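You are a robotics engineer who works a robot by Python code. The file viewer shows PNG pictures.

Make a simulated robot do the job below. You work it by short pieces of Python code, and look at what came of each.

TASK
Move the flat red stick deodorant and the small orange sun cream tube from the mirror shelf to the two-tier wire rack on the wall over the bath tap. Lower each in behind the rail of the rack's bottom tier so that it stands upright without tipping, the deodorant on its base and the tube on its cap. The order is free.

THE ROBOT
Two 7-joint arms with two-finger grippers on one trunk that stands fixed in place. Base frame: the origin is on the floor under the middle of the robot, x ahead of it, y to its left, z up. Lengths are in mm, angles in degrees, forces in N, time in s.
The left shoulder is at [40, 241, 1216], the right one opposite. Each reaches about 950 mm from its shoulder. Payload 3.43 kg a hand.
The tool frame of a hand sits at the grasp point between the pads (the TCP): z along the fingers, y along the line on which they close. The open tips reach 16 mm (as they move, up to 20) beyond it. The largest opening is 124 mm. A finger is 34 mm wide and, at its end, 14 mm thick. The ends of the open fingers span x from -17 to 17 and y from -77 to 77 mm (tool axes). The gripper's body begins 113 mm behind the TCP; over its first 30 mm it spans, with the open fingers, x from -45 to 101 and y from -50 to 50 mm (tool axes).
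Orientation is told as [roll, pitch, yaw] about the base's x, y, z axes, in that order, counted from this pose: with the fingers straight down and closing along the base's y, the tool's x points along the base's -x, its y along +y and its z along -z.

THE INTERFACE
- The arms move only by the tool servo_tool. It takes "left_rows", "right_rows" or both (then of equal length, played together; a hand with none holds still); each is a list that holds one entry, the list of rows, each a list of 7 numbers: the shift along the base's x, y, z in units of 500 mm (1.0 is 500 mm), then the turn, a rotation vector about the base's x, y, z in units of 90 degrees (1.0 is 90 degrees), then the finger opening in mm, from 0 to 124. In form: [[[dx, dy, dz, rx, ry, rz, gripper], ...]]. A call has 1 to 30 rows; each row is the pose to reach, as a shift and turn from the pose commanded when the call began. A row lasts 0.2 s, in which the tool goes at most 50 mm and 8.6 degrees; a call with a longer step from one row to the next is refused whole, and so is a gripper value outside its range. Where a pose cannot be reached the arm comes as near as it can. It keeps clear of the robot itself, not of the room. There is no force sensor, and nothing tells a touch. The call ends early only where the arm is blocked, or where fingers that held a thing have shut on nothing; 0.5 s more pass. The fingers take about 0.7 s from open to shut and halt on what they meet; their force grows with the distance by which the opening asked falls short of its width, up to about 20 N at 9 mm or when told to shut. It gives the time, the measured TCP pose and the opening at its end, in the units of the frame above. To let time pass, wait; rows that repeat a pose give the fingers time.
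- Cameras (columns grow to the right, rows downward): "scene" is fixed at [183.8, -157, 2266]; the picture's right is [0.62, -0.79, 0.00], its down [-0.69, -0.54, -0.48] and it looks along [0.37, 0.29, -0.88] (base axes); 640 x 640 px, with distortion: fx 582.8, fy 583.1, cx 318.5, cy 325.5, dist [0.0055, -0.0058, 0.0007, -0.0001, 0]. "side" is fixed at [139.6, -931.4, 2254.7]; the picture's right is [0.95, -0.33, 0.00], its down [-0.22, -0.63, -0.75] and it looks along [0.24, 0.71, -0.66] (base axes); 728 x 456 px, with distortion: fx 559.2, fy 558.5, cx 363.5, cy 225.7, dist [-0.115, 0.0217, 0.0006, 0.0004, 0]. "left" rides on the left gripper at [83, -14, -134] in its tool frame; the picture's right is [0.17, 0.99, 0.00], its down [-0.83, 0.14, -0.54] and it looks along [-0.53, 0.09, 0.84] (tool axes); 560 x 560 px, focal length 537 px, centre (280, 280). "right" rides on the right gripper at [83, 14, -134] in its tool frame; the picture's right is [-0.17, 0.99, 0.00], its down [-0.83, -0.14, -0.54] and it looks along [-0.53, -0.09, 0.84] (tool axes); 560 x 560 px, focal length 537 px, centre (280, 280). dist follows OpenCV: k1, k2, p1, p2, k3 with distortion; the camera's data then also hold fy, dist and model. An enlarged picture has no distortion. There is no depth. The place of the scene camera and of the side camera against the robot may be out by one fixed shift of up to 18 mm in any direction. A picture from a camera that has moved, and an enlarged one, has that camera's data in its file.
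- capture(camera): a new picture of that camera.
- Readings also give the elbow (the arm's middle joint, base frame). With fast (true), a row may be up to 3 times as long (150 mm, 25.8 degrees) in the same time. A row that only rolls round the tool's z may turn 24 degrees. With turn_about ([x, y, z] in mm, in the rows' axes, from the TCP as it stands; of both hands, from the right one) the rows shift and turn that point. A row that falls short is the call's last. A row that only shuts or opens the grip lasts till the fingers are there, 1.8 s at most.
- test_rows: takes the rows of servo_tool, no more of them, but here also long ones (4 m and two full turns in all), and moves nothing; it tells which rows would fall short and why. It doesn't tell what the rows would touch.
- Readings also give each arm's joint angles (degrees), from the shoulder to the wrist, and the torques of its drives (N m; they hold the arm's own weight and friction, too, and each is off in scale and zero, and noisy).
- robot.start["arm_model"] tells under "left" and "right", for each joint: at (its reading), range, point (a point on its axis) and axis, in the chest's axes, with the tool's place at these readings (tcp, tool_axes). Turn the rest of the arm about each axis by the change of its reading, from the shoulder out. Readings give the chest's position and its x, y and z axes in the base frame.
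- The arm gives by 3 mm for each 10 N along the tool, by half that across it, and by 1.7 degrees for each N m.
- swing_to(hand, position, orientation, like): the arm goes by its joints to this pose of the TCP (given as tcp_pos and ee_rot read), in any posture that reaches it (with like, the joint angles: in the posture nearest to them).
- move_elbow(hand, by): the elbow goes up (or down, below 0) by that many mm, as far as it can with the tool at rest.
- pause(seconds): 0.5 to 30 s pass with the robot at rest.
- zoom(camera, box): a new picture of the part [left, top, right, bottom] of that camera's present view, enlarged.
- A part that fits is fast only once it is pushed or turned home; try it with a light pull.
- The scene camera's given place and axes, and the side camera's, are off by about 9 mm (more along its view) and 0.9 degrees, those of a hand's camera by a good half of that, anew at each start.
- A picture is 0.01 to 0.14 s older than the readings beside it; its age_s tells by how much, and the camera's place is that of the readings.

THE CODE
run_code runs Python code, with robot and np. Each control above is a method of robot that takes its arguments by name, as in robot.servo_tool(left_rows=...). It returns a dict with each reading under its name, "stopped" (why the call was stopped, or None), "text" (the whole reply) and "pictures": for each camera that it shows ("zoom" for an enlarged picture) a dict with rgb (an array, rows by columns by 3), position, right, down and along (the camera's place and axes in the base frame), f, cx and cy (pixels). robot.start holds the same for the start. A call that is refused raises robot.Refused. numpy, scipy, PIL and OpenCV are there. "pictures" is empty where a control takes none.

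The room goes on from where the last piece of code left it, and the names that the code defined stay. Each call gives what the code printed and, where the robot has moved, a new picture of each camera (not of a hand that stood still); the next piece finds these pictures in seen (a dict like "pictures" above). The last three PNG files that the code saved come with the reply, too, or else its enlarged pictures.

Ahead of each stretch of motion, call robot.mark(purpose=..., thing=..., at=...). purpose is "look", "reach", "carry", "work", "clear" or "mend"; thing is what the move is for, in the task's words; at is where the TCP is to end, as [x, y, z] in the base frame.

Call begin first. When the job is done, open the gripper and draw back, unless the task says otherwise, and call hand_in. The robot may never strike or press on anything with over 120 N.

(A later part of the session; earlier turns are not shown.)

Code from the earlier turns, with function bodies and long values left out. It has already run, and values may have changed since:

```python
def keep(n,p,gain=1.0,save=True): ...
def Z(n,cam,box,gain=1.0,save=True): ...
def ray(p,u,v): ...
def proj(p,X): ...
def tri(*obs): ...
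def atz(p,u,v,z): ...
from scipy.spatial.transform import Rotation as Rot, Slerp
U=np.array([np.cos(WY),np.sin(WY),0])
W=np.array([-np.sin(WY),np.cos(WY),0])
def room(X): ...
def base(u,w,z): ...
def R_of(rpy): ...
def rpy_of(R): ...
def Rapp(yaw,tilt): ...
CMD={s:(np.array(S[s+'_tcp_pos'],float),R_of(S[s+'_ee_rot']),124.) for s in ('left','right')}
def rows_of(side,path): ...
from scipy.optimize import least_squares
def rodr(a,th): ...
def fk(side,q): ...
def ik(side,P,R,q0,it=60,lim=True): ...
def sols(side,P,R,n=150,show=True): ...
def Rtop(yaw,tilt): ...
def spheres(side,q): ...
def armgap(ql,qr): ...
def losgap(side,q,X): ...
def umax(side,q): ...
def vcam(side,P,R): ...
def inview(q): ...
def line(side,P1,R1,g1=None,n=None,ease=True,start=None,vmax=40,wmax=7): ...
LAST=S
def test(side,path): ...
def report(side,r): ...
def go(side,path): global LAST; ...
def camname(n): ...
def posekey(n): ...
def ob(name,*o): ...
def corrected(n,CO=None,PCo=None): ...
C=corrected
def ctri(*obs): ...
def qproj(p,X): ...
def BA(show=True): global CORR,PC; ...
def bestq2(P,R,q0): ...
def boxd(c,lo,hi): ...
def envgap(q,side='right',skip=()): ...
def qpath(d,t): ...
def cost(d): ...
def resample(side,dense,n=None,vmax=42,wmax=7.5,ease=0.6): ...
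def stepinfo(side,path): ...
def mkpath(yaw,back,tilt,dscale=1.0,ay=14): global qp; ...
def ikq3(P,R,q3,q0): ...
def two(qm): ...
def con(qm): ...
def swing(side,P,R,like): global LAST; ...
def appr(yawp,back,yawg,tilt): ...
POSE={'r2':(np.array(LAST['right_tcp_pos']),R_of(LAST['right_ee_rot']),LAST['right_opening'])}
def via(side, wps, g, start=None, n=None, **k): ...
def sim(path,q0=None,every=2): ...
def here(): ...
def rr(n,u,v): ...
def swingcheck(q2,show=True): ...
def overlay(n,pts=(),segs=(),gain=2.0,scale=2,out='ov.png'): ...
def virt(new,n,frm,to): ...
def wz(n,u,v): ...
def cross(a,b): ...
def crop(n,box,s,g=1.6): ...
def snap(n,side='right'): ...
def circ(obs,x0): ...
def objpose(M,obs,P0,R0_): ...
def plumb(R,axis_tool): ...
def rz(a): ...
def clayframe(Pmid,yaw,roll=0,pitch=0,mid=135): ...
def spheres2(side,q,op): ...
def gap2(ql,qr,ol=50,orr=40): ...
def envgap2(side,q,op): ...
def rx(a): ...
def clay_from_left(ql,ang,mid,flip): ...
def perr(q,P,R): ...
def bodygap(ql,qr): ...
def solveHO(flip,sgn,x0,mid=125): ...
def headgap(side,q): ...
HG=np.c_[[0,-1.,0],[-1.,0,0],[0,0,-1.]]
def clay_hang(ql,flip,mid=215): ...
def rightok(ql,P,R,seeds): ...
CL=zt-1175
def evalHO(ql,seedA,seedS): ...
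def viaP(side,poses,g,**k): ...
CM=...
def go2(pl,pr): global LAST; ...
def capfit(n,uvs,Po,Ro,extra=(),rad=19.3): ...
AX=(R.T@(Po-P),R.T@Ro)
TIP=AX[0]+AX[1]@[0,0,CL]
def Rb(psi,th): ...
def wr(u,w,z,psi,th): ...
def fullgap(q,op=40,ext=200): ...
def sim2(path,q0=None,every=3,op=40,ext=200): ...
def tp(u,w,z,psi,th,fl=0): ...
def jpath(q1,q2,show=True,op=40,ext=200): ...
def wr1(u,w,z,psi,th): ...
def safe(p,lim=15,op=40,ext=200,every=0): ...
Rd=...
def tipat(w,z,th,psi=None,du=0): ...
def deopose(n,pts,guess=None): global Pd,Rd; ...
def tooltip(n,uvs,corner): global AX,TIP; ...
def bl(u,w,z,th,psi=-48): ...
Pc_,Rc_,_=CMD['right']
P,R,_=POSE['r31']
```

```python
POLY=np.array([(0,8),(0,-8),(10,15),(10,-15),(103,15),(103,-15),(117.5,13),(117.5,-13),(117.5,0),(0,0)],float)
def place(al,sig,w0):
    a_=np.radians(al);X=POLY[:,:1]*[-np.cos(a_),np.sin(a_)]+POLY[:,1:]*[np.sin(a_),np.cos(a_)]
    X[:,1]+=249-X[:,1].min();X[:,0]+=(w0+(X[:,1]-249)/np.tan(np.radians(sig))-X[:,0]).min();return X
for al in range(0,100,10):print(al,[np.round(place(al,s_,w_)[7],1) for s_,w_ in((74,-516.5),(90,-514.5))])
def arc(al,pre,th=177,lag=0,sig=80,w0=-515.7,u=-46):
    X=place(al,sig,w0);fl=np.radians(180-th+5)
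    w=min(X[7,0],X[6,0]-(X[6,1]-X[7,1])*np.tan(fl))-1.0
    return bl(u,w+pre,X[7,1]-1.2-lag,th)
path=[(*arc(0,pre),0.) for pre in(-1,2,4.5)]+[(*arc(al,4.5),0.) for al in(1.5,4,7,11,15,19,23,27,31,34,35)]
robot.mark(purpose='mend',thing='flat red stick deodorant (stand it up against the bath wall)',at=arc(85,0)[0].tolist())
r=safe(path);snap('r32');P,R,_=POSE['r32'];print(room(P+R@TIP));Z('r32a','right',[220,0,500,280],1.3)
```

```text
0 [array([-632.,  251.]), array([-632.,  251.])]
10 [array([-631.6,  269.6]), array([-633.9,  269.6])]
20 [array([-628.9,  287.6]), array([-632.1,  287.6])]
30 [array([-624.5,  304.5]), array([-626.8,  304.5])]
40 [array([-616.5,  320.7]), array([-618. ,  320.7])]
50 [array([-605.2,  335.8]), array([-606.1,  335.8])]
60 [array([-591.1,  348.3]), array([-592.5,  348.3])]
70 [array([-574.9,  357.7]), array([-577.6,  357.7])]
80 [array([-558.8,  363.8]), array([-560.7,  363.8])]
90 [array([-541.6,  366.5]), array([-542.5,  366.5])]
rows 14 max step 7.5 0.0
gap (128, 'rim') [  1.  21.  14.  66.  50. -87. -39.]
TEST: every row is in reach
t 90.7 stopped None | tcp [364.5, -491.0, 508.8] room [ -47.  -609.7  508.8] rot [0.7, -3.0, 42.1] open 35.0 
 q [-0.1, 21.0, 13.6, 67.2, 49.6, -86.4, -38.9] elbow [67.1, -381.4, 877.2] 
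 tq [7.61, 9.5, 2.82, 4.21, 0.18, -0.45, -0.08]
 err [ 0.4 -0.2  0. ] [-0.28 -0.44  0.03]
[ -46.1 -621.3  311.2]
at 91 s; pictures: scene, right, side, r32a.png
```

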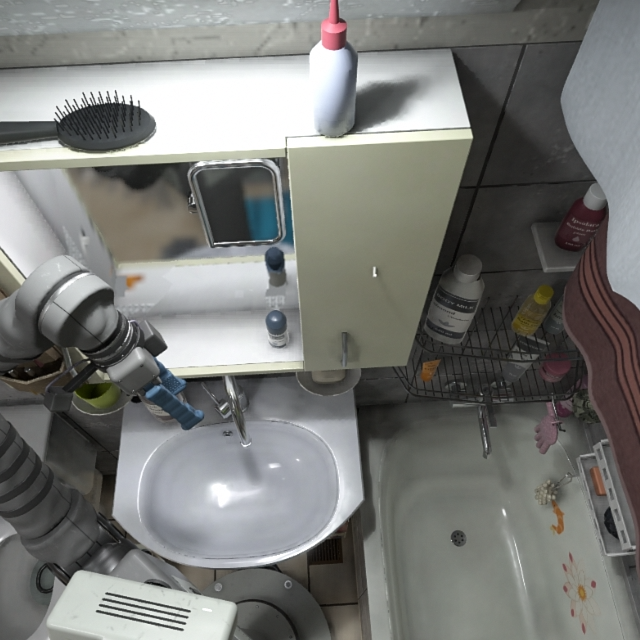

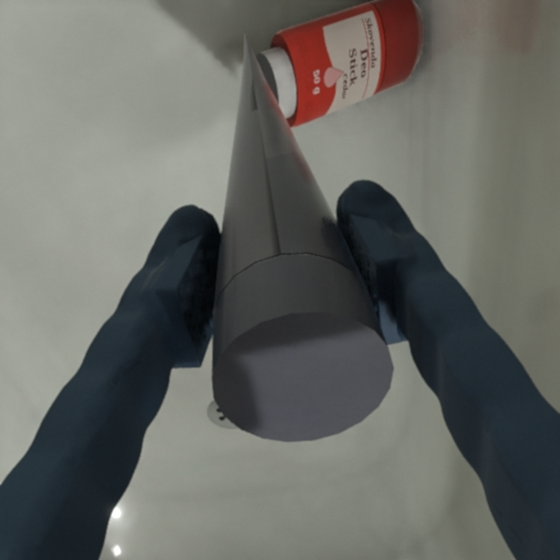

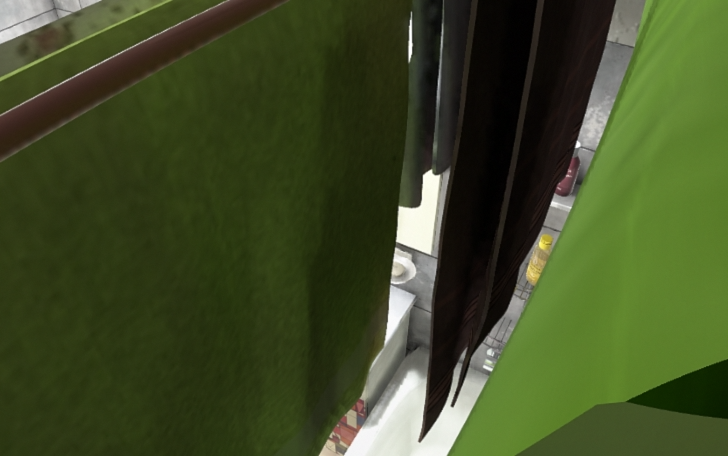

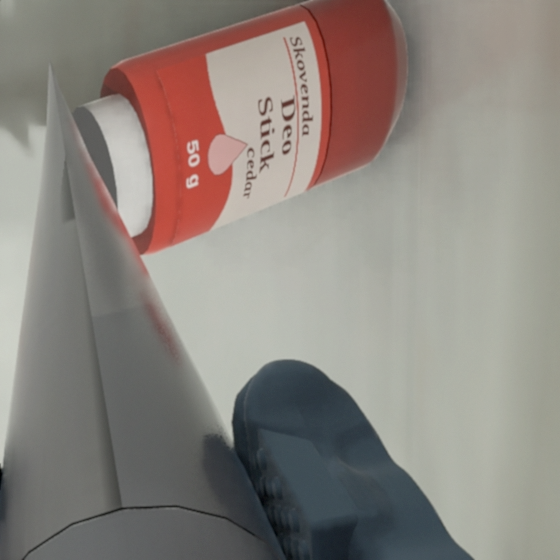

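```python
Rg_=Rot.from_rotvec(-U*np.radians(35)).as_matrix()@Rd
deopose('r32a',{'drop':(248,145),'50g':(194,163),'labTR':(308,188),'labTL':(304,21),'labBR':(213,227),'labBL':(205,54)},(base(-46,-615,322),Rg_))
tooltip('r32',[(213,379),(393,371),(300,441),(305,313),(236,419),(371,415)],(245.3,32.5))
print(place(35,74,-516.5)[8:],place(35,90,-514.5)[8:])
```

```text
rms 2.12 base [ -44.  -616.9  316.1] top [ -49.1 -516.3  255.6] axis [ -4.4  85.6 -51.5] n [ -7.1 -51.7 -85.3] | tip [ -46.1 -621.3  311.2] base in tool [  6.4  -8.7 192.5]
[-3.6  4.6 -1.9  4.4  2.9] cap [ -3.6   4.6 -40.9] tip [  8.5 -13.5 197.3] [ -45.6 -621.7  311.2]
[[-613.58076759  322.94844763]
 [-517.33040239  255.55321635]] [[-615.33897669  322.94844763]
 [-519.08861149  255.55321635]]
at 91 s; pictures: none, as the robot has not moved
```

```python
def arc2(al,pre,t=-8,th=177,u=-46,sig=80,w0=-515.7):
    X=place(al,sig,w0);c=X[8]+(X[7]-X[8])*(-t/13);a_=np.radians(al);c=c-pre*np.array([-np.cos(a_),np.sin(a_)]);return bl(u,c[0]-0.7,c[1],th)
print(room(arc2(32,3.5)[0]),room(CMD['right'][0]))
path=[(*arc2(al,3.3,u=-46.5),0.) for al in(34,37,41,45,49,53,57,60,62)]
r=safe(path);snap('r33');P,R,_=POSE['r33'];print(room(P+R@TIP));Z('r33a','right',[220,0,420,200],1.3)
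```

```text
[ -47.6 -610.2  507.8] [ -47.2 -609.3  508.8]
rows 9 max step 7.4 0.2
gap (96, 'rim') [ -7.  19.  16.  82.  53. -97. -31.]
TEST: every row is in reach
t 93.0 stopped None | tcp [340.2, -463.9, 547.4] room [ -47.6 -573.3  547.4] rot [1.2, -3.0, 42.2] open 35.0 
 q [-7.1, 19.2, 15.6, 82.7, 53.4, -97.1, -30.6] elbow [27.3, -371.1, 869.3] 
 tq [6.86, 9.93, 3.51, 5.44, 0.0, -0.24, -0.12]
 err [-0.   0.9 -0.1] [-0.03 -0.19  0.15]
[ -46.7 -584.6  350.1]
at 93 s; pictures: scene, right, side, r33a.png
```

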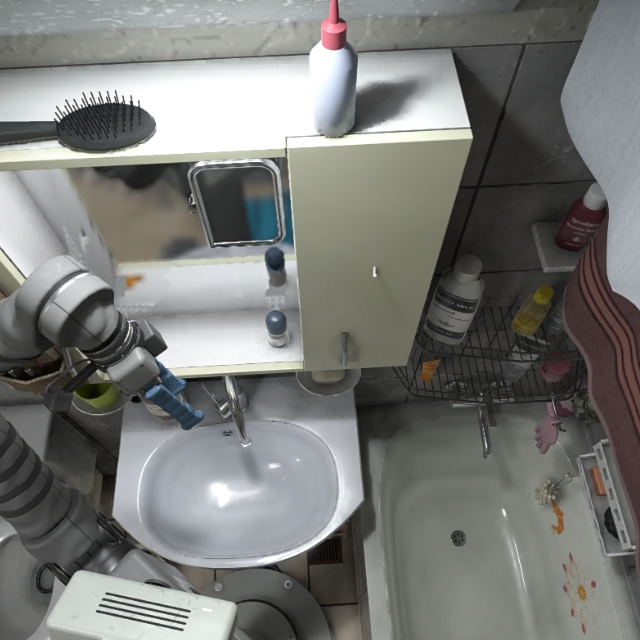

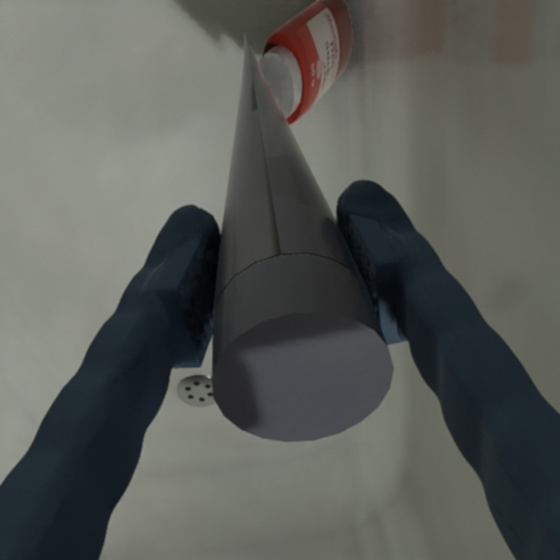

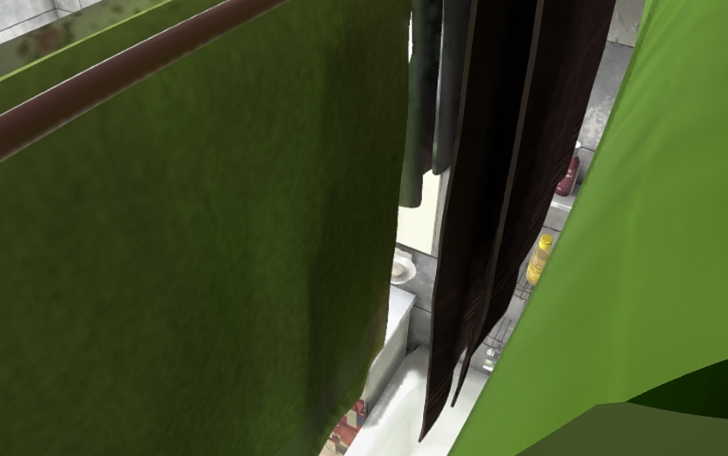

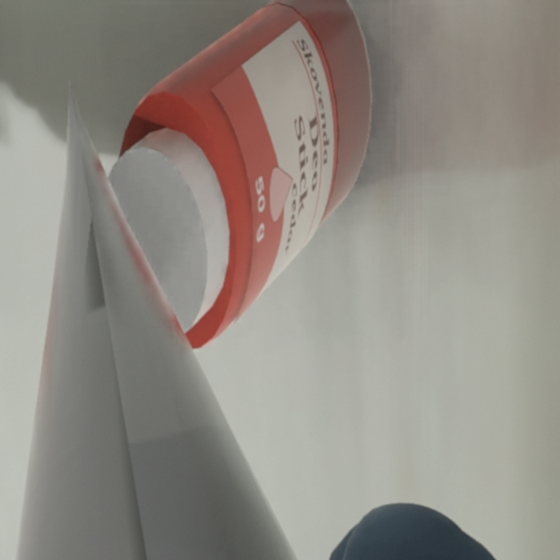

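```python
Rg_=Rot.from_rotvec(-U*np.radians(30)).as_matrix()@Rd
deopose('r33a',{'drop':(293,179),'50g':(261,208),'labTL':(300,21),'labBR':(266,285),'labBL':(242,67)},(base(-46,-575,358),Rg_))
for uv in [(207,245),(138,147),(190,330)]:print([room(atz(C('r33a'),*uv,z)) for z in(355,365)])
print([np.round(place(a_,80,-515.7)[6:9],1).tolist() for a_ in(62,66)])
```

```text
rms 3.33 base [ -36.7 -575.5  329.6] top [ -48.1 -515.3  229.3] axis [ -9.7  51.2 -85.4] n [  1.6 -85.7 -51.6] | tip [ -46.7 -584.6  350.1] base in tool [ -0.6  -5.  218.4]
[array([ -43.8, -562.3,  355. ]), array([ -46.7, -562.5,  365. ])]
[array([ -64.6, -573.6,  355. ]), array([ -66.7, -573.5,  365. ])]
[array([ -26.8, -567.9,  355. ]), array([ -30.2, -567.9,  365. ])]
[[[-565.1, 362.6], [-588.1, 350.4], [-576.6, 356.5]], [[-558.0, 364.9], [-581.7, 354.3], [-569.9, 359.6]]]
at 93 s; pictures: none, as the robot has not moved
```

```python
path=[(*bl(-47,w,z,177),0.) for w,z in[(-582,351.3),(-577,353.3),(-572,355),(-567,356.3),(-563,357.2),(-559,357.8),(-556,358.1),(-553,358.3),(-551,358.4),(-549,358.4)]]
r=safe(path);snap('r34');P,R,_=POSE['r34'];print(room(P+R@TIP));Z('r34a','right',[220,0,420,200],1.3)
```

```text
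rows 10 max step 5.4 0.0
gap (64, 'rim') [ -12.   17.   16.   90.   53. -100.  -27.]
TEST: every row is in reach
t 95.4 stopped None | tcp [317.4, -439.4, 555.7] room [ -48.7 -539.9  555.7] rot [1.2, -3.0, 42.2] open 35.0 
 q [-11.6, 16.4, 16.4, 90.1, 52.9, -99.9, -27.7] elbow [-3.6, -351.4, 867.8] 
 tq [5.84, 8.68, 3.05, 5.56, -0.12, -0.07, -0.18]
 err [-0.3  0.2 -0.4] [-0.03 -0.19  0.15]
[ -48.  -549.6  357.7]
at 95 s; pictures: scene, right, side, r34a.png
```

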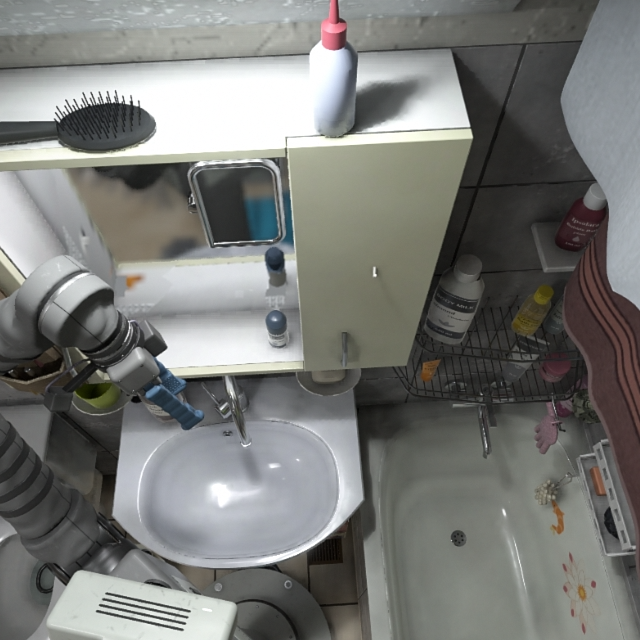

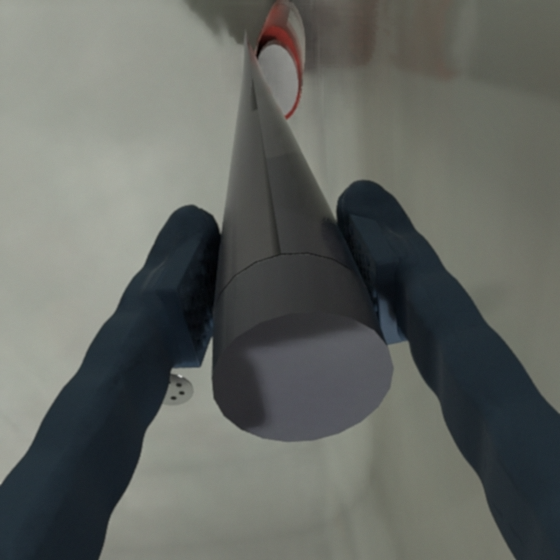

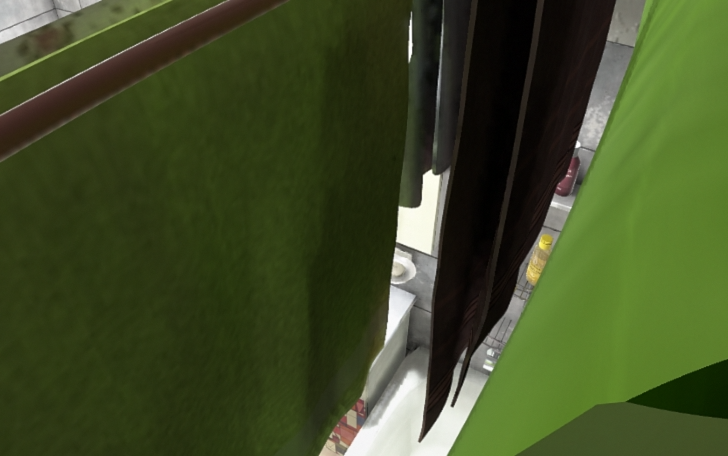

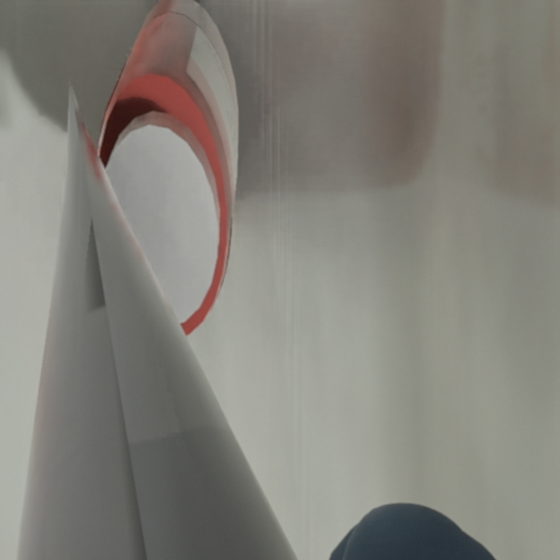

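```python
for n,uv,z in [('dial wall side',(218,225),366),('dial end',(153,124),366),('dial blade side',(108,163),365),('body end',(152,73),351),('body wall side',(232,215),351),('cap line end',(175,12),288),('label TL',(198,25),292),('label BL',(186,69),327)]:print(n,room(atz(C('r34a'),*uv,z)))
c=C('r34a')['position'];print(room(c))
print([np.round(place(a_,80,-515.7)[6:10],1).tolist() for a_ in(84,87,90)])
```

```text
dial wall side [ -49.7 -524.7  366. ]
dial end [ -70.4 -535.1  366. ]
dial blade side [ -64.3 -544.9  365. ]
body end [ -76.7 -534.1  351. ]
body wall side [ -47.2 -521.2  351. ]
cap line end [ -77.8 -527.1  288. ]
label TL [ -74.9 -522.1  292. ]
label BL [ -72.3 -526.8  327. ]
[-135.1 -533.6  678.3]
[[[-526.7, 368.1], [-552.6, 365.3], [-539.7, 366.7], [-527.4, 249.8]], [[-521.4, 367.4], [-547.3, 366.1], [-534.3, 366.8], [-528.2, 249.4]], [[-515.9, 366.5], [-541.9, 366.5], [-528.9, 366.5], [-528.9, 249.0]]]
at 95 s; pictures: none, as the robot has not moved
```

```python
path=[(*bl(-47,w,358.4,177),0.) for w in(-547.5,-546,-544.8,-544)]
r=safe(path);snap('r35');P,R,_=POSE['r35'];print(room(P+R@TIP));Z('r35a','right',[215,0,345,130],1.3)
```

```text
rows 4 max step 1.5 0.0
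gap (59, 'rim') [ -12.   16.   16.   91.   53. -100.  -27.]
TEST: every row is in reach
t 96.3 stopped None | tcp [313.2, -435.5, 557.1] room [ -49.3 -534.2  557.1] rot [1.2, -3.0, 42.2] open 35.0 
 q [-12.3, 16.1, 16.4, 91.0, 52.8, -100.0, -27.4] elbow [-4.6, -353.7, 865.9] 
 tq [5.8, 8.22, 3.0, 5.58, -0.18, -0.06, -0.11]
 err [-1.2  0.3  1. ] [-0.03 -0.19  0.15]
[ -47.6 -545.   358.5]
at 96 s; pictures: scene, right, side, r35a.png
```

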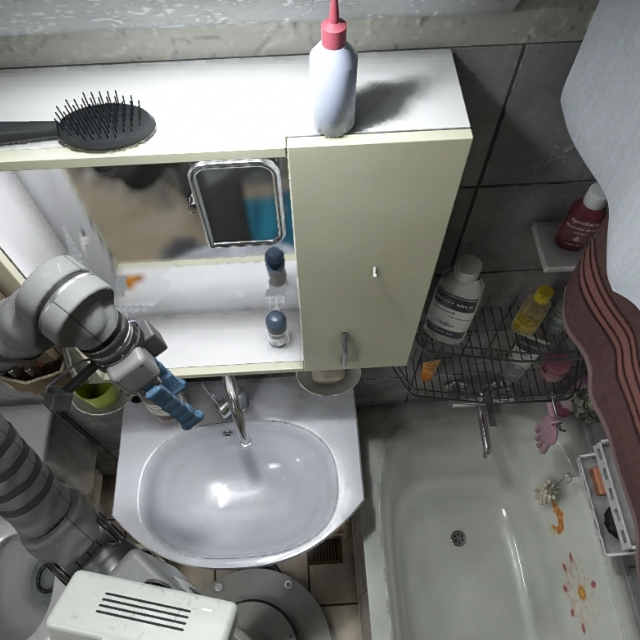

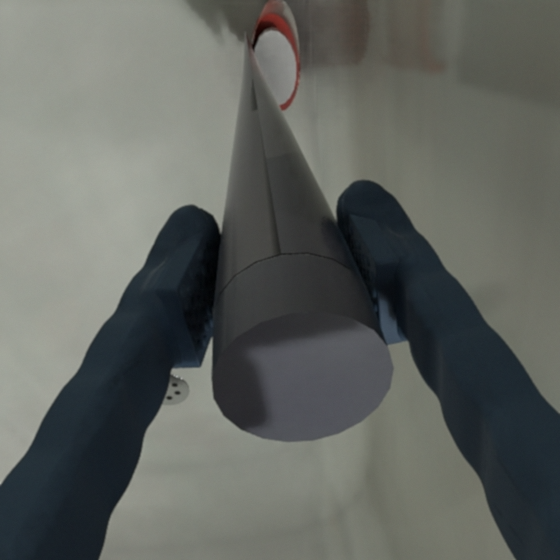

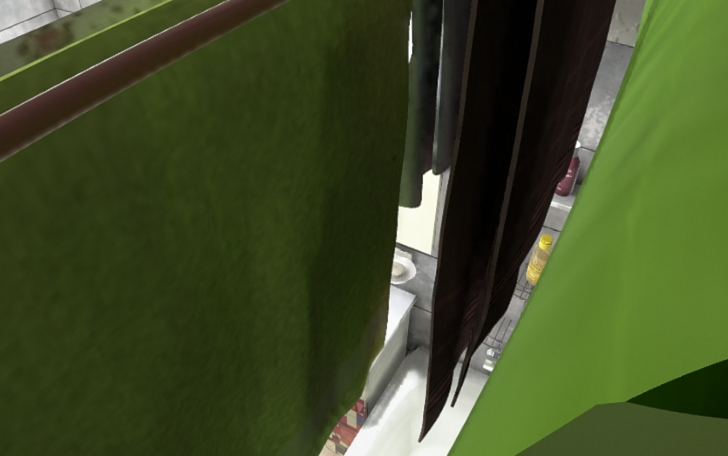

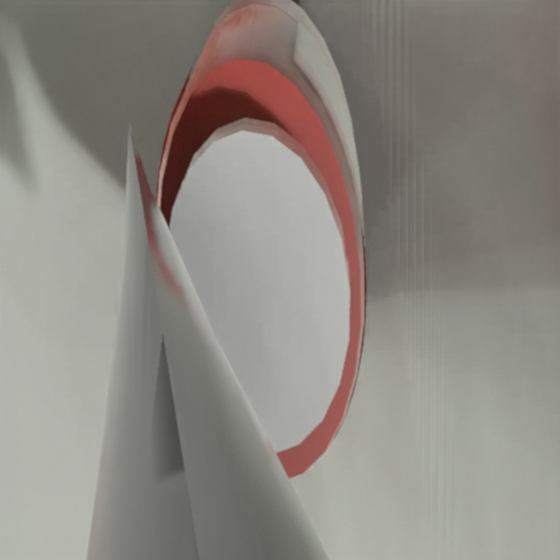

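```python
for n,uv,z in [('dial wall side',(350,300),366),('dial end',(245,132),366),('dial blade side',(171,235),366),('dial far',(278,452),366),('body end',(242,59),351),('body far',(295,477),353),('label BL',(294,56),327),('label TL',(298,20),292)]:print(n,room(atz(C('r35a'),*uv,z)))
path=[(*bl(-47,w,358.4,177),0.) for w in(-546,-548,-550)]
r=safe(path);snap('r36');P,R,_=POSE['r36'];print(room(P+R@TIP));Z('r36a','right',[215,0,345,130],1.3)
```

```text
dial wall side [ -54.8 -520.4  366. ]
dial end [ -76.7 -531.   366. ]
dial blade side [ -65.9 -542.1  366. ]
dial far [ -36.7 -532.3  366. ]
body end [ -82.6 -530.3  351. ]
body far [ -28.8 -530.5  353. ]
label BL [ -78.2 -523.3  327. ]
label TL [ -77.4 -521.6  292. ]
rows 3 max step 2.0 0.0
gap (61, 'rim') [ -11.   17.   16.   90.   53. -100.  -28.]
TEST: every row is in reach
t 97.4 stopped None | tcp [318.1, -439.8, 556.3] room [ -48.5 -540.6  556.3] rot [1.3, -3.0, 42.2] open 35.0 
 q [-11.6, 16.5, 16.3, 90.0, 53.0, -99.8, -27.7] elbow [-0.6, -353.5, 867.8] 
 tq [6.55, 9.73, 3.06, 5.02, -0.16, -0.07, -0.19]
 err [-0.2  0.5  0.2] [ 0.04 -0.13  0.16]
[ -48.3 -548.4  358.1]
at 97 s; pictures: scene, right, side, r36a.png
```

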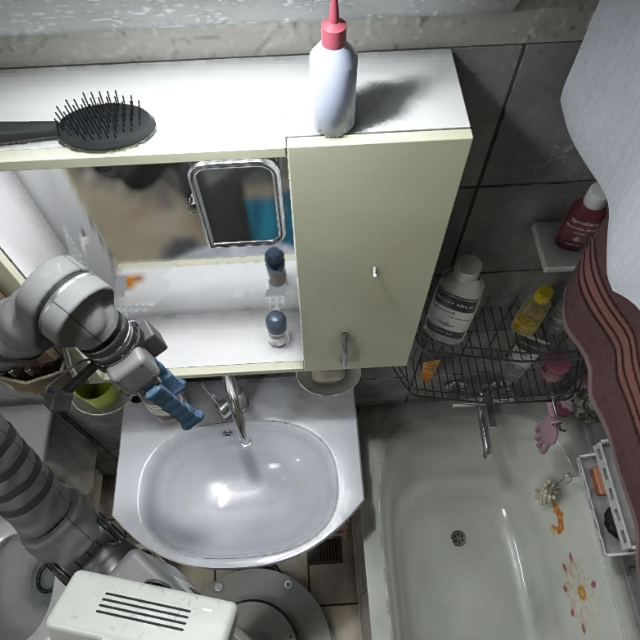

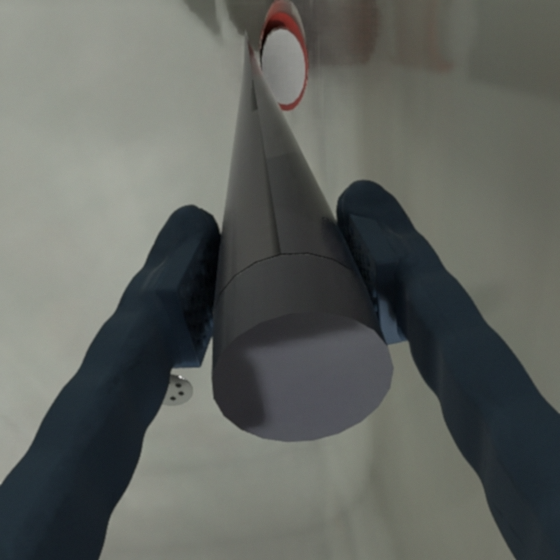

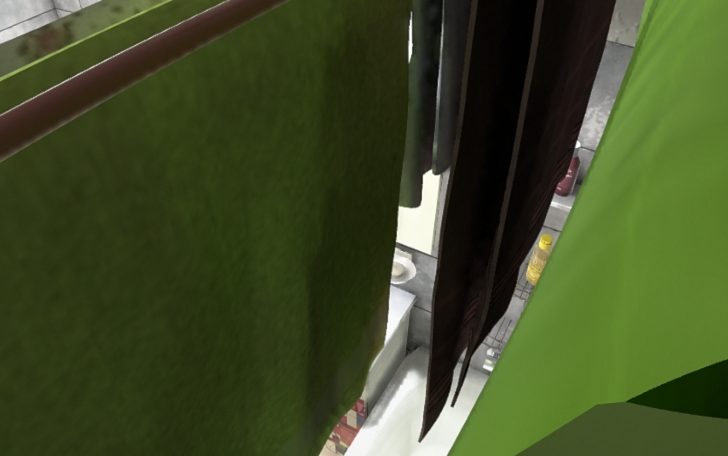

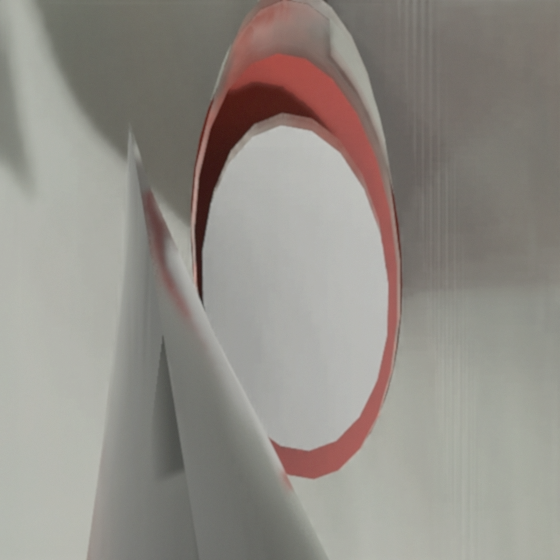

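```python
for n,uv,z in [('dial wall side',(388,295),366),('dial end',(283,126),366),('dial blade side',(203,280),366),('dial far',(305,451),366)]:print(n,room(atz(C('r36a'),*uv,z)))
robot.mark(purpose='mend',thing='flat red stick deodorant (check finger room at the bath wall)',at=bl(-52,-486,385,186)[0].tolist())
r=safe(viaP('right',[bl(-47,-560,372,178),bl(-49,-548,387,181),bl(-52,-508,387,185)],0.,vmax=12));snap('r37');P,R,_=POSE['r37'];print(room(P+R@TIP))
tq0=LAST['right_joint torques']
def roterr(): return np.degrees(Rot.from_matrix(R_of(LAST['right_ee_rot'])@CMD['right'][1].T).magnitude())
for w in(-497,-486,-476):
    if roterr()>0.55: break
    r=go('right',line('right',*bl(-52,w,387,185),n=3));snap('r38');P,R,_=POSE['r38'];print(room(P+R@TIP),roterr())
```

```text
dial wall side [ -55.6 -518.8  366. ]
dial end [ -77.5 -529.7  366. ]
dial blade side [ -60.8 -542.3  366. ]
dial far [ -37.2 -532.   366. ]
rows 8 max step 10.5 3.0
gap (42, 'rim') [ -10.   17.   19.   91.   65. -116.  -21.]
TEST: every row is in reach
t 99.5 stopped None | tcp [303.7, -431.5, 585.0] room [ -53.9 -524.9  585. ] rot [9.5, -3.2, 41.7] open 35.0 
 q [-9.8, 16.9, 19.5, 91.5, 65.1, -115.7, -21.5] elbow [11.1, -358.5, 868.9] 
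 tq [6.43, 9.41, 2.87, 4.93, 0.03, -0.16, -0.17]
 err [-1.8  0.9  1. ] [ 0.33 -0.17  0.07]
[ -50.6 -507.7  386.8]
t 100.6 stopped None | tcp [298.9, -423.1, 582.4] room [ -52.  -515.4  582.4] rot [9.5, -3.2, 41.7] open 35.0 
 q [-11.1, 16.2, 19.2, 93.1, 64.7, -115.5, -20.9] elbow [2.8, -354.0, 869.1] 
 tq [5.68, 8.83, 3.12, 5.58, 0.03, -0.27, -0.11]
 err [ 0.6  1.  -1.6] [ 0.33 -0.17  0.07]
[ -50.4 -496.5  385.6] 0.3740556256817682
t 101.8 stopped None | tcp [290.9, -414.7, 584.2] room [ -52.5 -503.8  584.2] rot [9.5, -3.2, 41.7] open 35.0 
 q [-12.6, 15.4, 19.0, 95.0, 64.6, -115.6, -20.2] elbow [-9.8, -347.7, 866.7] 
 tq [5.68, 8.79, 2.85, 5.18, -0.01, -0.2, -0.12]
 err [-0.1  1.1  0.2] [ 0.33 -0.17  0.07]
[ -50.5 -485.   385.4] 0.3740556256817683
t 102.8 stopped None | tcp [284.7, -408.7, 584.5] room [ -53.3 -495.2  584.5] rot [9.4, -3.2, 41.7] open 35.0 
 q [-13.7, 14.8, 18.7, 96.5, 64.3, -115.6, -19.6] elbow [-13.3, -345.5, 869.3] 
 tq [4.93, 7.9, 2.84, 5.38, -0.04, -0.14, -0.12]
 err [ 0.2 -0.4  0.5] [ 0.25 -0.23  0.06]
[ -50.2 -477.3  385.5] 0.3496225466983285
at 103 s; pictures: scene, right, side
```

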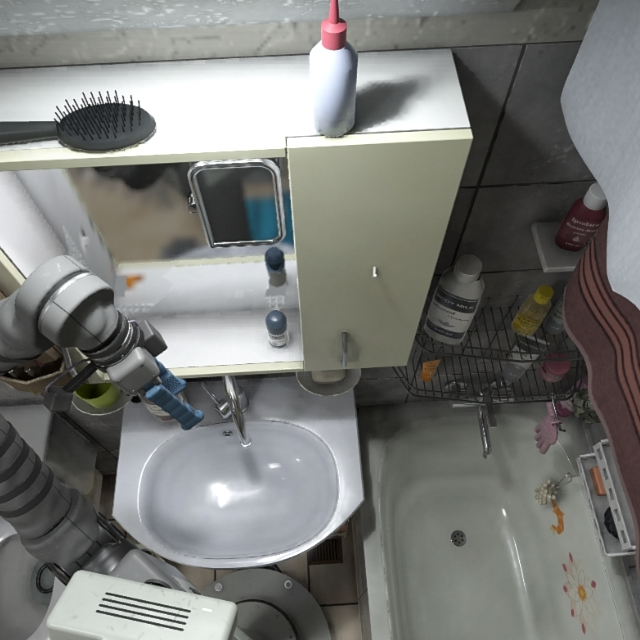

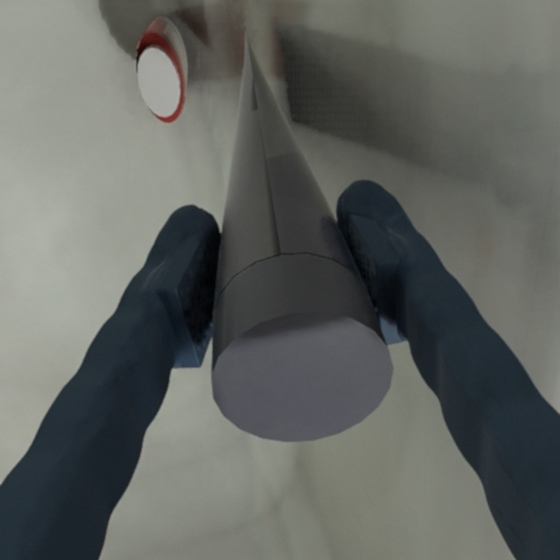

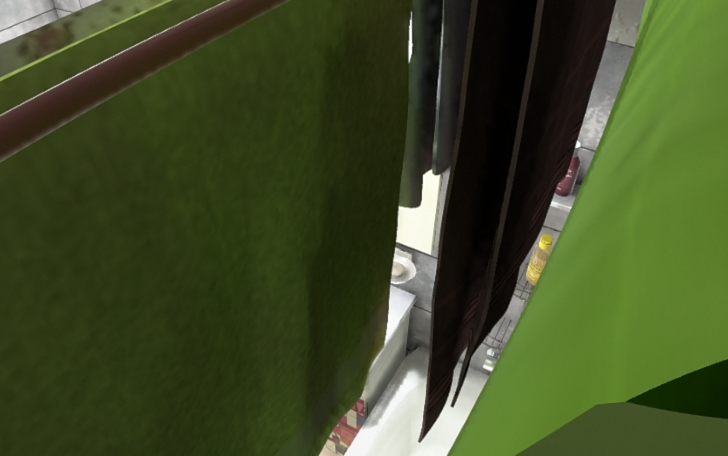

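```python
print('deo top',room(ctri(('r36a',295,288),('r38',159,81))[0]))
PL_,RL_,_=POSE['l8'];RcH=RL_@HG@rz(180);PcH=PL_-RcH@[0,0,CL-28]
RA2=RcH@AX[1].T;PA2=PcH-RA2@AX[0]
robot.mark(purpose='mend',thing='borrowed grey tube (put it back on the top tier)',at=PA2.tolist())
r=safe(viaP('right',[wr1(-30,-540,880,-44,172),wr1(55,-485,925,-39,140),wr1(120,-415,980,-42,95),wr1(170,-365,1010,-55,45)],0.,vmax=38,wmax=6.8))
if r and not r['stopped'] and r['right_opening']>33:
    r=safe(viaP('right',[wr1(230,-295,1045,-85,5),(PA2-70*RcH[:,2],RA2)],0.,vmax=38,wmax=6.8))
    snap('r39');snap('l9','left');P,R,_=POSE['r39'];Po,Ro=P+R@AX[0],R@AX[1];overlay('l9',[Po+Ro@CM[k] for k in('cL','cR')],gain=1.3,scale=1,out='ov2.png')
```

```text
deo top [ -61.1 -530.8  379.6]
rows 24 max step 37.1 6.8
gap (26, 'rim') [ 12.  23. -32. 122. -77. -93.   2.]
TEST: every row is in reach
t 108.2 stopped None | tcp [466.6, -305.6, 1182.5] room [ 151.7 -536.8 1182.5] rot [-135.0, 0.0, 35.1] open 35.0 
 q [11.8, 23.4, -32.7, 122.2, -77.2, -93.3, 2.3] elbow [133.4, -371.3, 886.3] 
 tq [12.7, 3.04, 4.06, 4.71, -1.33, -0.21, -0.18]
 err [-0.5  0.2 -0.7] [ 0.  -0.   0.1]
rows 15 max step 37.6 6.7
gap (31, 'basin2') [  41.    8.  -71.  110. -124.  -67.  -81.]
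TEST: every row is in reach
t 111.7 stopped None | tcp [318.6, 107.1, 1281.8] room [ 310.7 -128.2 1281.8] rot [169.4, -8.4, -17.4] open 35.0 
 q [40.3, 7.6, -70.9, 109.8, -125.2, -66.3, -81.0] elbow [284.2, -259.1, 941.7] 
 tq [15.9, -7.86, 6.17, 3.92, -0.08, -0.42, -0.09]
 err [-1.7  1.3 -0.7] [0.01 0.03 0.06]
at 112 s; pictures: scene, right, side, ov2.png
```

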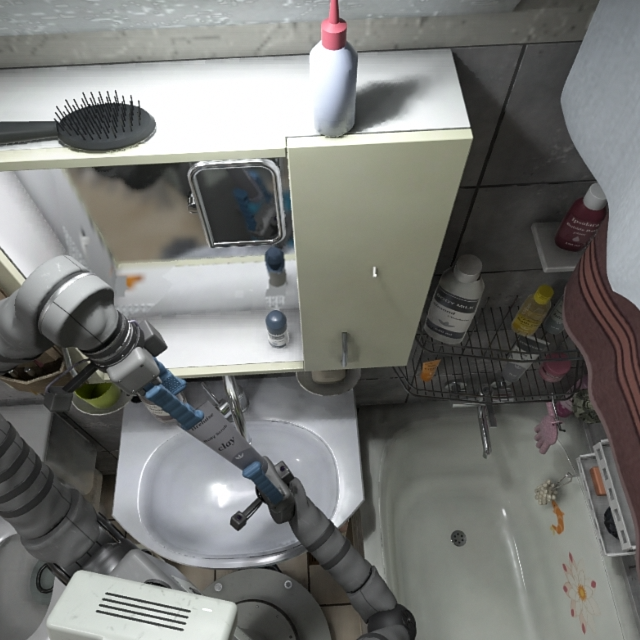

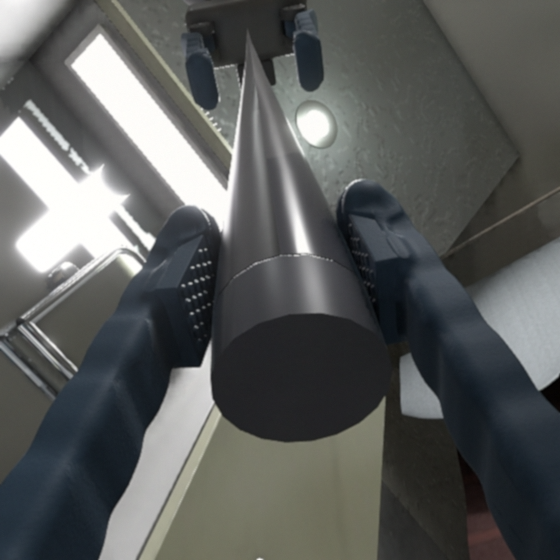

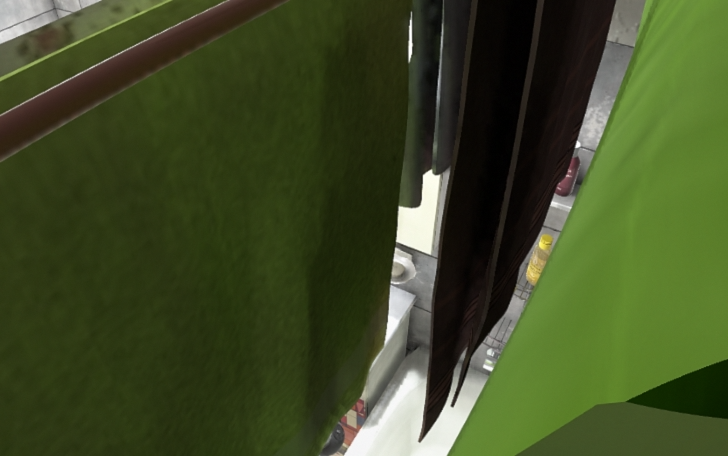

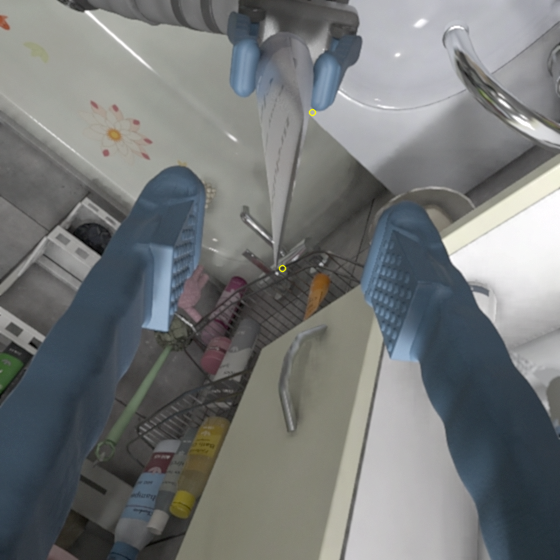

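```python
X,e=ctri(('l9',276,270),('r39',246,32)) if False else (None,None)
c,d=ray(C('l9'),276,270);c=RL_.T@(c-PL_);d=RL_.T@d;Xc=c+d*(28.8-c[0])/d[0];print(Xc)
PA3=CMD['right'][0]+RL_@[0,-Xc[1],-70]
r=go('right',line('right',PA3,RA2,n=5))
if not r['stopped']:
    r=go('left',[(CMD['left'][0],CMD['left'][1],0.)]);snap('l10','left');snap('r40')
P,R,_=POSE['r40'];PcH,RcH=P+R@AX[0],R@AX[1]
Rrel=rz(-18)@Rtop(33,10);SIDE=(np.array([0,0,80.])+5*Rrel[:,2],Rrel)
PS,RS=PcH+RcH@SIDE[0],RcH@SIDE[1]
Pn,Rn,_=CMD['right']
pre=PS-RS[:,2]*60-RcH[:,2]*15
p=viaP('right',[(PcH-42*RcH[:,2],Rn),(PcH-45*RcH[:,2]-RS[:,2]*35,Slerp([0,1],Rot.from_matrix([Rn,RS]))(0.55).as_matrix()),(pre,RS)],66.,vmax=30);stepinfo('right',p);print(sim2(p,op=66,ext=0)[1]);t=test('right',p+[(PS,RS,66.)])
```

```text
[ 28.8         -7.17335278 -50.80528946]
t 113.3 stopped None | tcp [314.0, 133.8, 1346.2] room [ 324.8 -105.  1346.2] rot [169.3, -8.4, -17.4] open 35.0 
 q [44.5, 0.9, -67.6, 110.8, -123.2, -56.2, -88.3] elbow [305.2, -216.6, 960.5] 
 tq [16.38, -8.34, 6.71, 3.75, 0.0, -0.27, -0.16]
 err [-1.3  0.2 -0.7] [-0.08  0.06  0.04]
t 114.5 stopped None | tcp [294.0, 176.8, 1508.3] room [ 337.9  -59.4 1508.3] rot [-15.0, -11.3, -16.8] open 7.9 
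 q [-6.1, 144.2, 61.1, 81.1, -72.3, 137.7, 161.2] elbow [86.2, 433.5, 1526.8] 
 tq [8.09, 6.0, 6.17, -5.85, 0.56, 0.07, 0.03]
 err [-0.3 -0.4 -0.5] [ 0.16  0.06 -0.09]
rows 24 max step 28.5 7.1
0 tip [ 325. -108. 1339.] [  44.    2.  -68.  111. -123.  -57.  -87.] 0.0 (26, 'tap') elb [  82. -368.  960.]
3 tip [ 315. -130. 1269.] [  40.    8.  -71.  108. -126.  -69.  -79.] 0.0 (23, 'basin2') elb [  42. -382.  940.]
6 tip [ 304. -142. 1271.] [  33.   16.  -69.  126. -114.  -44.  -93.] 0.0 (54, 'basin2') elb [ -21. -396.  918.]
9 tip [ 298. -147. 1274.] [  20.   16.  -57.  142.  -63.  -18. -146.] 0.0 (83, 'basin') elb [ -70. -356.  884.]
12 tip [ 293. -151. 1278.] [  30.   19.  -54.  144.   -8.  -29. -172.] 0.156 (111, 'tap') elb [ -44. -403.  916.]
15 tip [ 292. -151. 1291.] [  49.   18.  -40.  144.   54.  -60. -172.] 0.226 (127, 'cab') elb [  24. -467. 1003.]
18 tip [ 292. -145. 1329.] [  56.  -23.  -13.  144.  115. -154. -125.] 0.057 (92, 'basin2') elb [ 193. -288. 1054.]
21 tip [ 292. -135. 1378.] [  77.  -10.  -14.  129.  131. -143. -107.] 0.0 (176, 'cab') elb [ 190. -386. 1165.]
23 tip [ 292. -131. 1395.] [  82.   -9.  -14.  122.  136. -140. -105.] 0.0 (176, 'cab') elb [ 188. -396. 1196.]
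(19, 'basin2')
TEST: right hand would fall short: row 11, 12, 13, 14, 15, 16, 17, 18, 19, 20, 21, 22, 23, 24, 25 (row 11: joint 4 at its end (1 is at the shoulder); short by 2.0 mm and 4.0 degrees; another posture of the arm reaches the last pose)
at 115 s; pictures: scene, right, left, side
```

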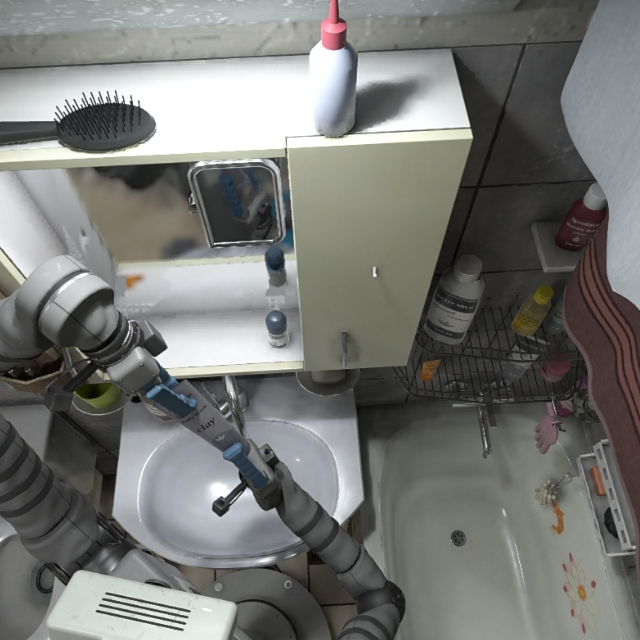

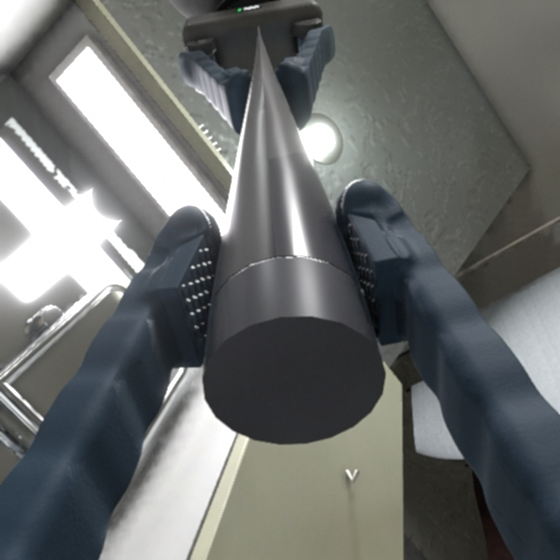

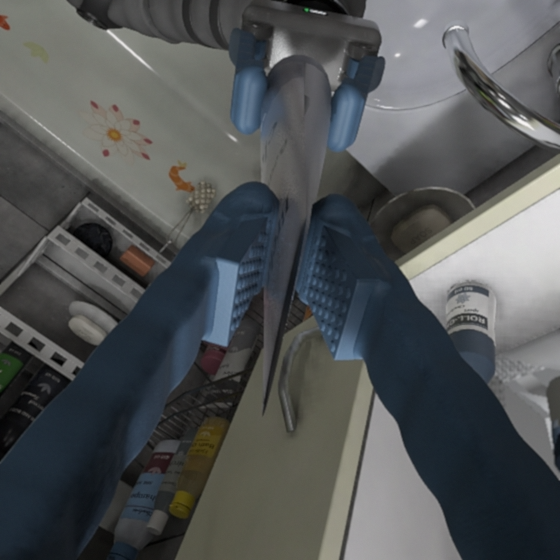

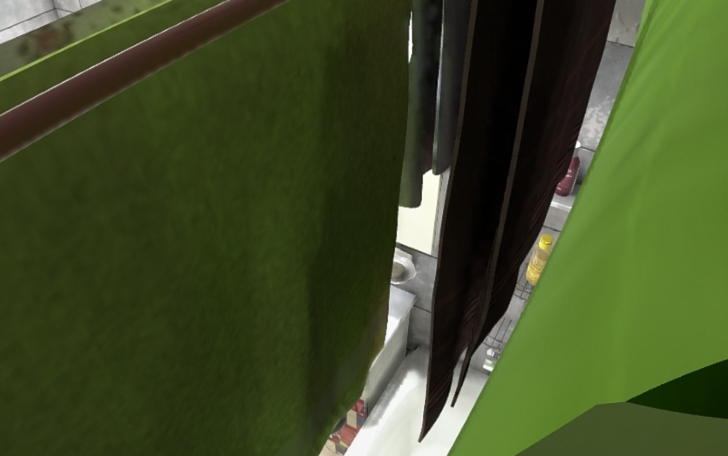

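```python
robot.mark(purpose='mend',thing='borrowed grey tube (put it back on the top tier)',at=PS.tolist())
r=go('right',[(Pn,Rn,66.)])
if r['left_opening']>6.5:
    r=go('right',line('right',Pn-RcH[:,2]*85,Rn,n=4));snap('r41');snap('l11','left');print(r['left_opening'])
qlnow=np.array(LAST['left_joint angles'])
def objgap(q,op,P0,R0_,L,rad):
    a,ra=spheres2('right',q,op);P,R,_,_=fk('right',q);a=np.r_[a,[P+R@[0,s*(op/2+7),12] for s in(-1,1)]];ra=np.r_[ra,17,17]
    pts=np.array([P0+R0_[:,2]*d for d in np.linspace(rad*0.6,L,10)]);return (np.linalg.norm(a[:,None]-pts[None],axis=2)-ra[:,None]-rad).min()
q1=np.array(LAST['right_joint angles'])
for back,down in[(70,20),(90,60),(70,110),(110,90)]:
    q2=ikq3(PS-RS[:,2]*back-RcH[:,2]*down,RS,-62,[100,30,-62,125,-88,58,-12])
    print(back,down,np.round(q2),jpath(q1,q2,False,66,0),[round(objgap(q1+(q2-q1)*t,66,PcH,RcH,CL,24)) for t in np.linspace(0,1,11)])
```

```text
t 115.3 stopped None | tcp [314.1, 133.7, 1347.6] room [ 324.8 -105.2 1347.6] rot [169.4, -8.3, -17.4] open 66.4 
 q [44.3, 0.8, -67.5, 110.8, -123.1, -56.2, -88.4] elbow [301.2, -218.1, 960.7] 
 tq [15.36, -7.75, 6.35, 3.3, -0.04, -0.22, -0.23]
 err [-1.2  0.1  0.7] [0.04 0.13 0.06]
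t 116.7 stopped None | tcp [321.8, 110.6, 1265.4] room [ 315.4 -127.6 1265.4] rot [169.4, -8.3, -17.4] open 66.4 
 q [39.3, 7.5, -71.4, 107.7, -126.0, -69.0, -78.8] elbow [280.1, -259.0, 937.3] 
 tq [14.8, -7.18, 6.1, 3.75, -0.06, -0.34, -0.11]
 err [-2.6  2.2 -0.9] [0.04 0.13 0.06]
7.9
70 20 [116.  37. -62. 122. -80.  59.  -5.] ((20, 'basin2'), np.float64(0.92)) [19, 4, 33, 49, 41, 31, 22, 3, -18, -18, 25]
90 60 [112.  43. -62. 128. -79.  57.  -7.] ((20, 'basin2'), np.float64(0.92)) [19, 7, 33, 49, 43, 32, 19, 3, -17, -3, 42]
70 110 [104.  44. -62. 134. -87.  55.  -4.] ((20, 'basin2'), np.float64(0.92)) [19, 4, 23, 40, 31, 17, 0, -13, -32, -9, 34]
110 90 [110.  49. -62. 131. -76.  57. -11.] ((20, 'basin2'), np.float64(0.92)) [19, 10, 36, 52, 46, 36, 24, 8, -5, 15, 59]
at 117 s; pictures: scene, right, side
```

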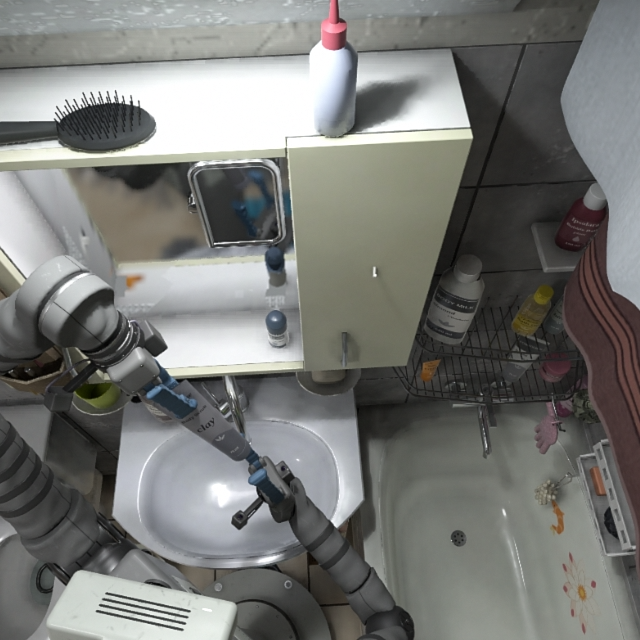

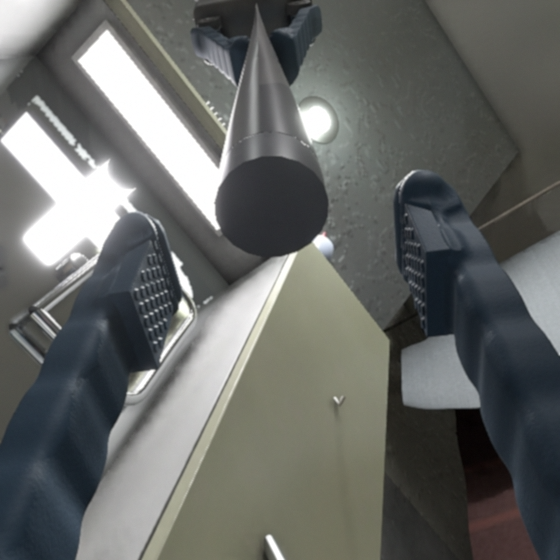

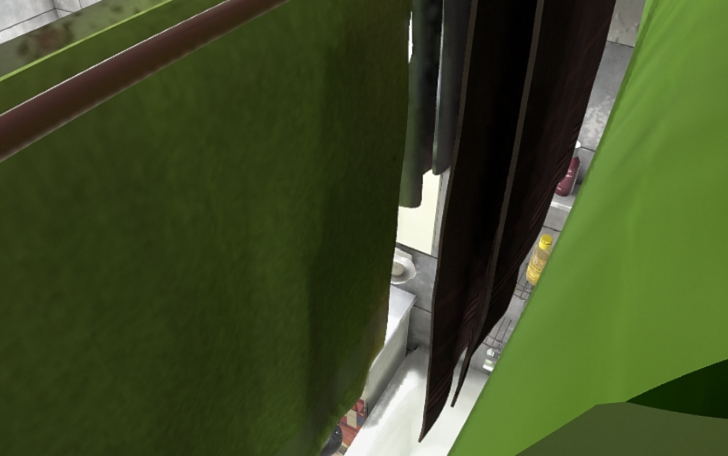

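```python
PcH,RcH=capfit('r41',[(215,206),(328,201),(272,256),(268,156),(232,241),(312,240)],PcH,RcH,[('r41','cL',(256,4))])
PS,RS=PcH+RcH@SIDE[0],RcH@SIDE[1];Pn,Rn,_=CMD['right']
out=[]
for dw,du in[(0,0),(-50,0),(-90,0),(-90,-30)]:
    qa=ik('right',Pn+W*dw+U*du,Rn,q1)[0]
    for back,down in[(90,0),(110,20),(130,30),(150,40)]:
        q2=ikq3(PS-RS[:,2]*back-RcH[:,2]*down,RS,-62,[100,30,-62,125,-88,58,-12])
        qs=[qa+(q2-qa)*t for t in np.linspace(0,1,21)]
        print(dw,du,back,down,np.round(q2),jpath(qa,q2,False,66,0)[0],round(min(objgap(q,66,PcH,RcH,CL,24) for q in qs)),round(min(bodygap(qlnow,q) for q in qs)),round(min(headgap('right',q) for q in qs)))
```

```text
[ 1.09  2.29 -2.41  2.22 -1.16 -0.23] 0.27
0 0 90 0 [118.  40. -62. 122. -76.  57.  -6.] (21, 'basin2') -16 111 51
0 0 110 20 [117.  44. -62. 125. -73.  57.  -9.] (21, 'basin2') -1 130 51
0 0 130 30 [117.  48. -62. 126. -70.  57. -13.] (21, 'basin2') 11 145 51
0 0 150 40 [117.  52. -62. 126. -66.  58. -16.] (21, 'basin2') 12 161 51
-50 0 90 0 [118.  40. -62. 122. -76.  57.  -6.] (31, 'basin2') -7 119 55
-50 0 110 20 [117.  44. -62. 125. -73.  57.  -9.] (31, 'basin2') 6 139 63
-50 0 130 30 [117.  48. -62. 126. -70.  57. -13.] (31, 'basin2') 23 155 56
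-50 0 150 40 [117.  52. -62. 126. -66.  58. -16.] (31, 'basin2') 32 172 54
-90 0 90 0 [118.  40. -62. 122. -76.  57.  -6.] (36, 'green') -3 122 55
-90 0 110 20 [117.  44. -62. 125. -73.  57.  -9.] (41, 'basin2') 13 144 63
-90 0 130 30 [117.  48. -62. 126. -70.  57. -13.] (41, 'basin2') 30 161 56
-90 0 150 40 [117.  52. -62. 126. -66.  58. -16.] (41, 'basin2') 47 179 54
-90 -30 90 0 [118.  40. -62. 122. -76.  57.  -6.] (36, 'green') -2 124 55
-90 -30 110 20 [117.  44. -62. 125. -73.  57.  -9.] (41, 'basin2') 12 144 63
-90 -30 130 30 [117.  48. -62. 126. -70.  57. -13.] (41, 'basin2') 28 162 56
-90 -30 150 40 [117.  52. -62. 126. -66.  58. -16.] (41, 'basin2') 44 180 54
at 117 s; pictures: none, as the robot has not moved
```

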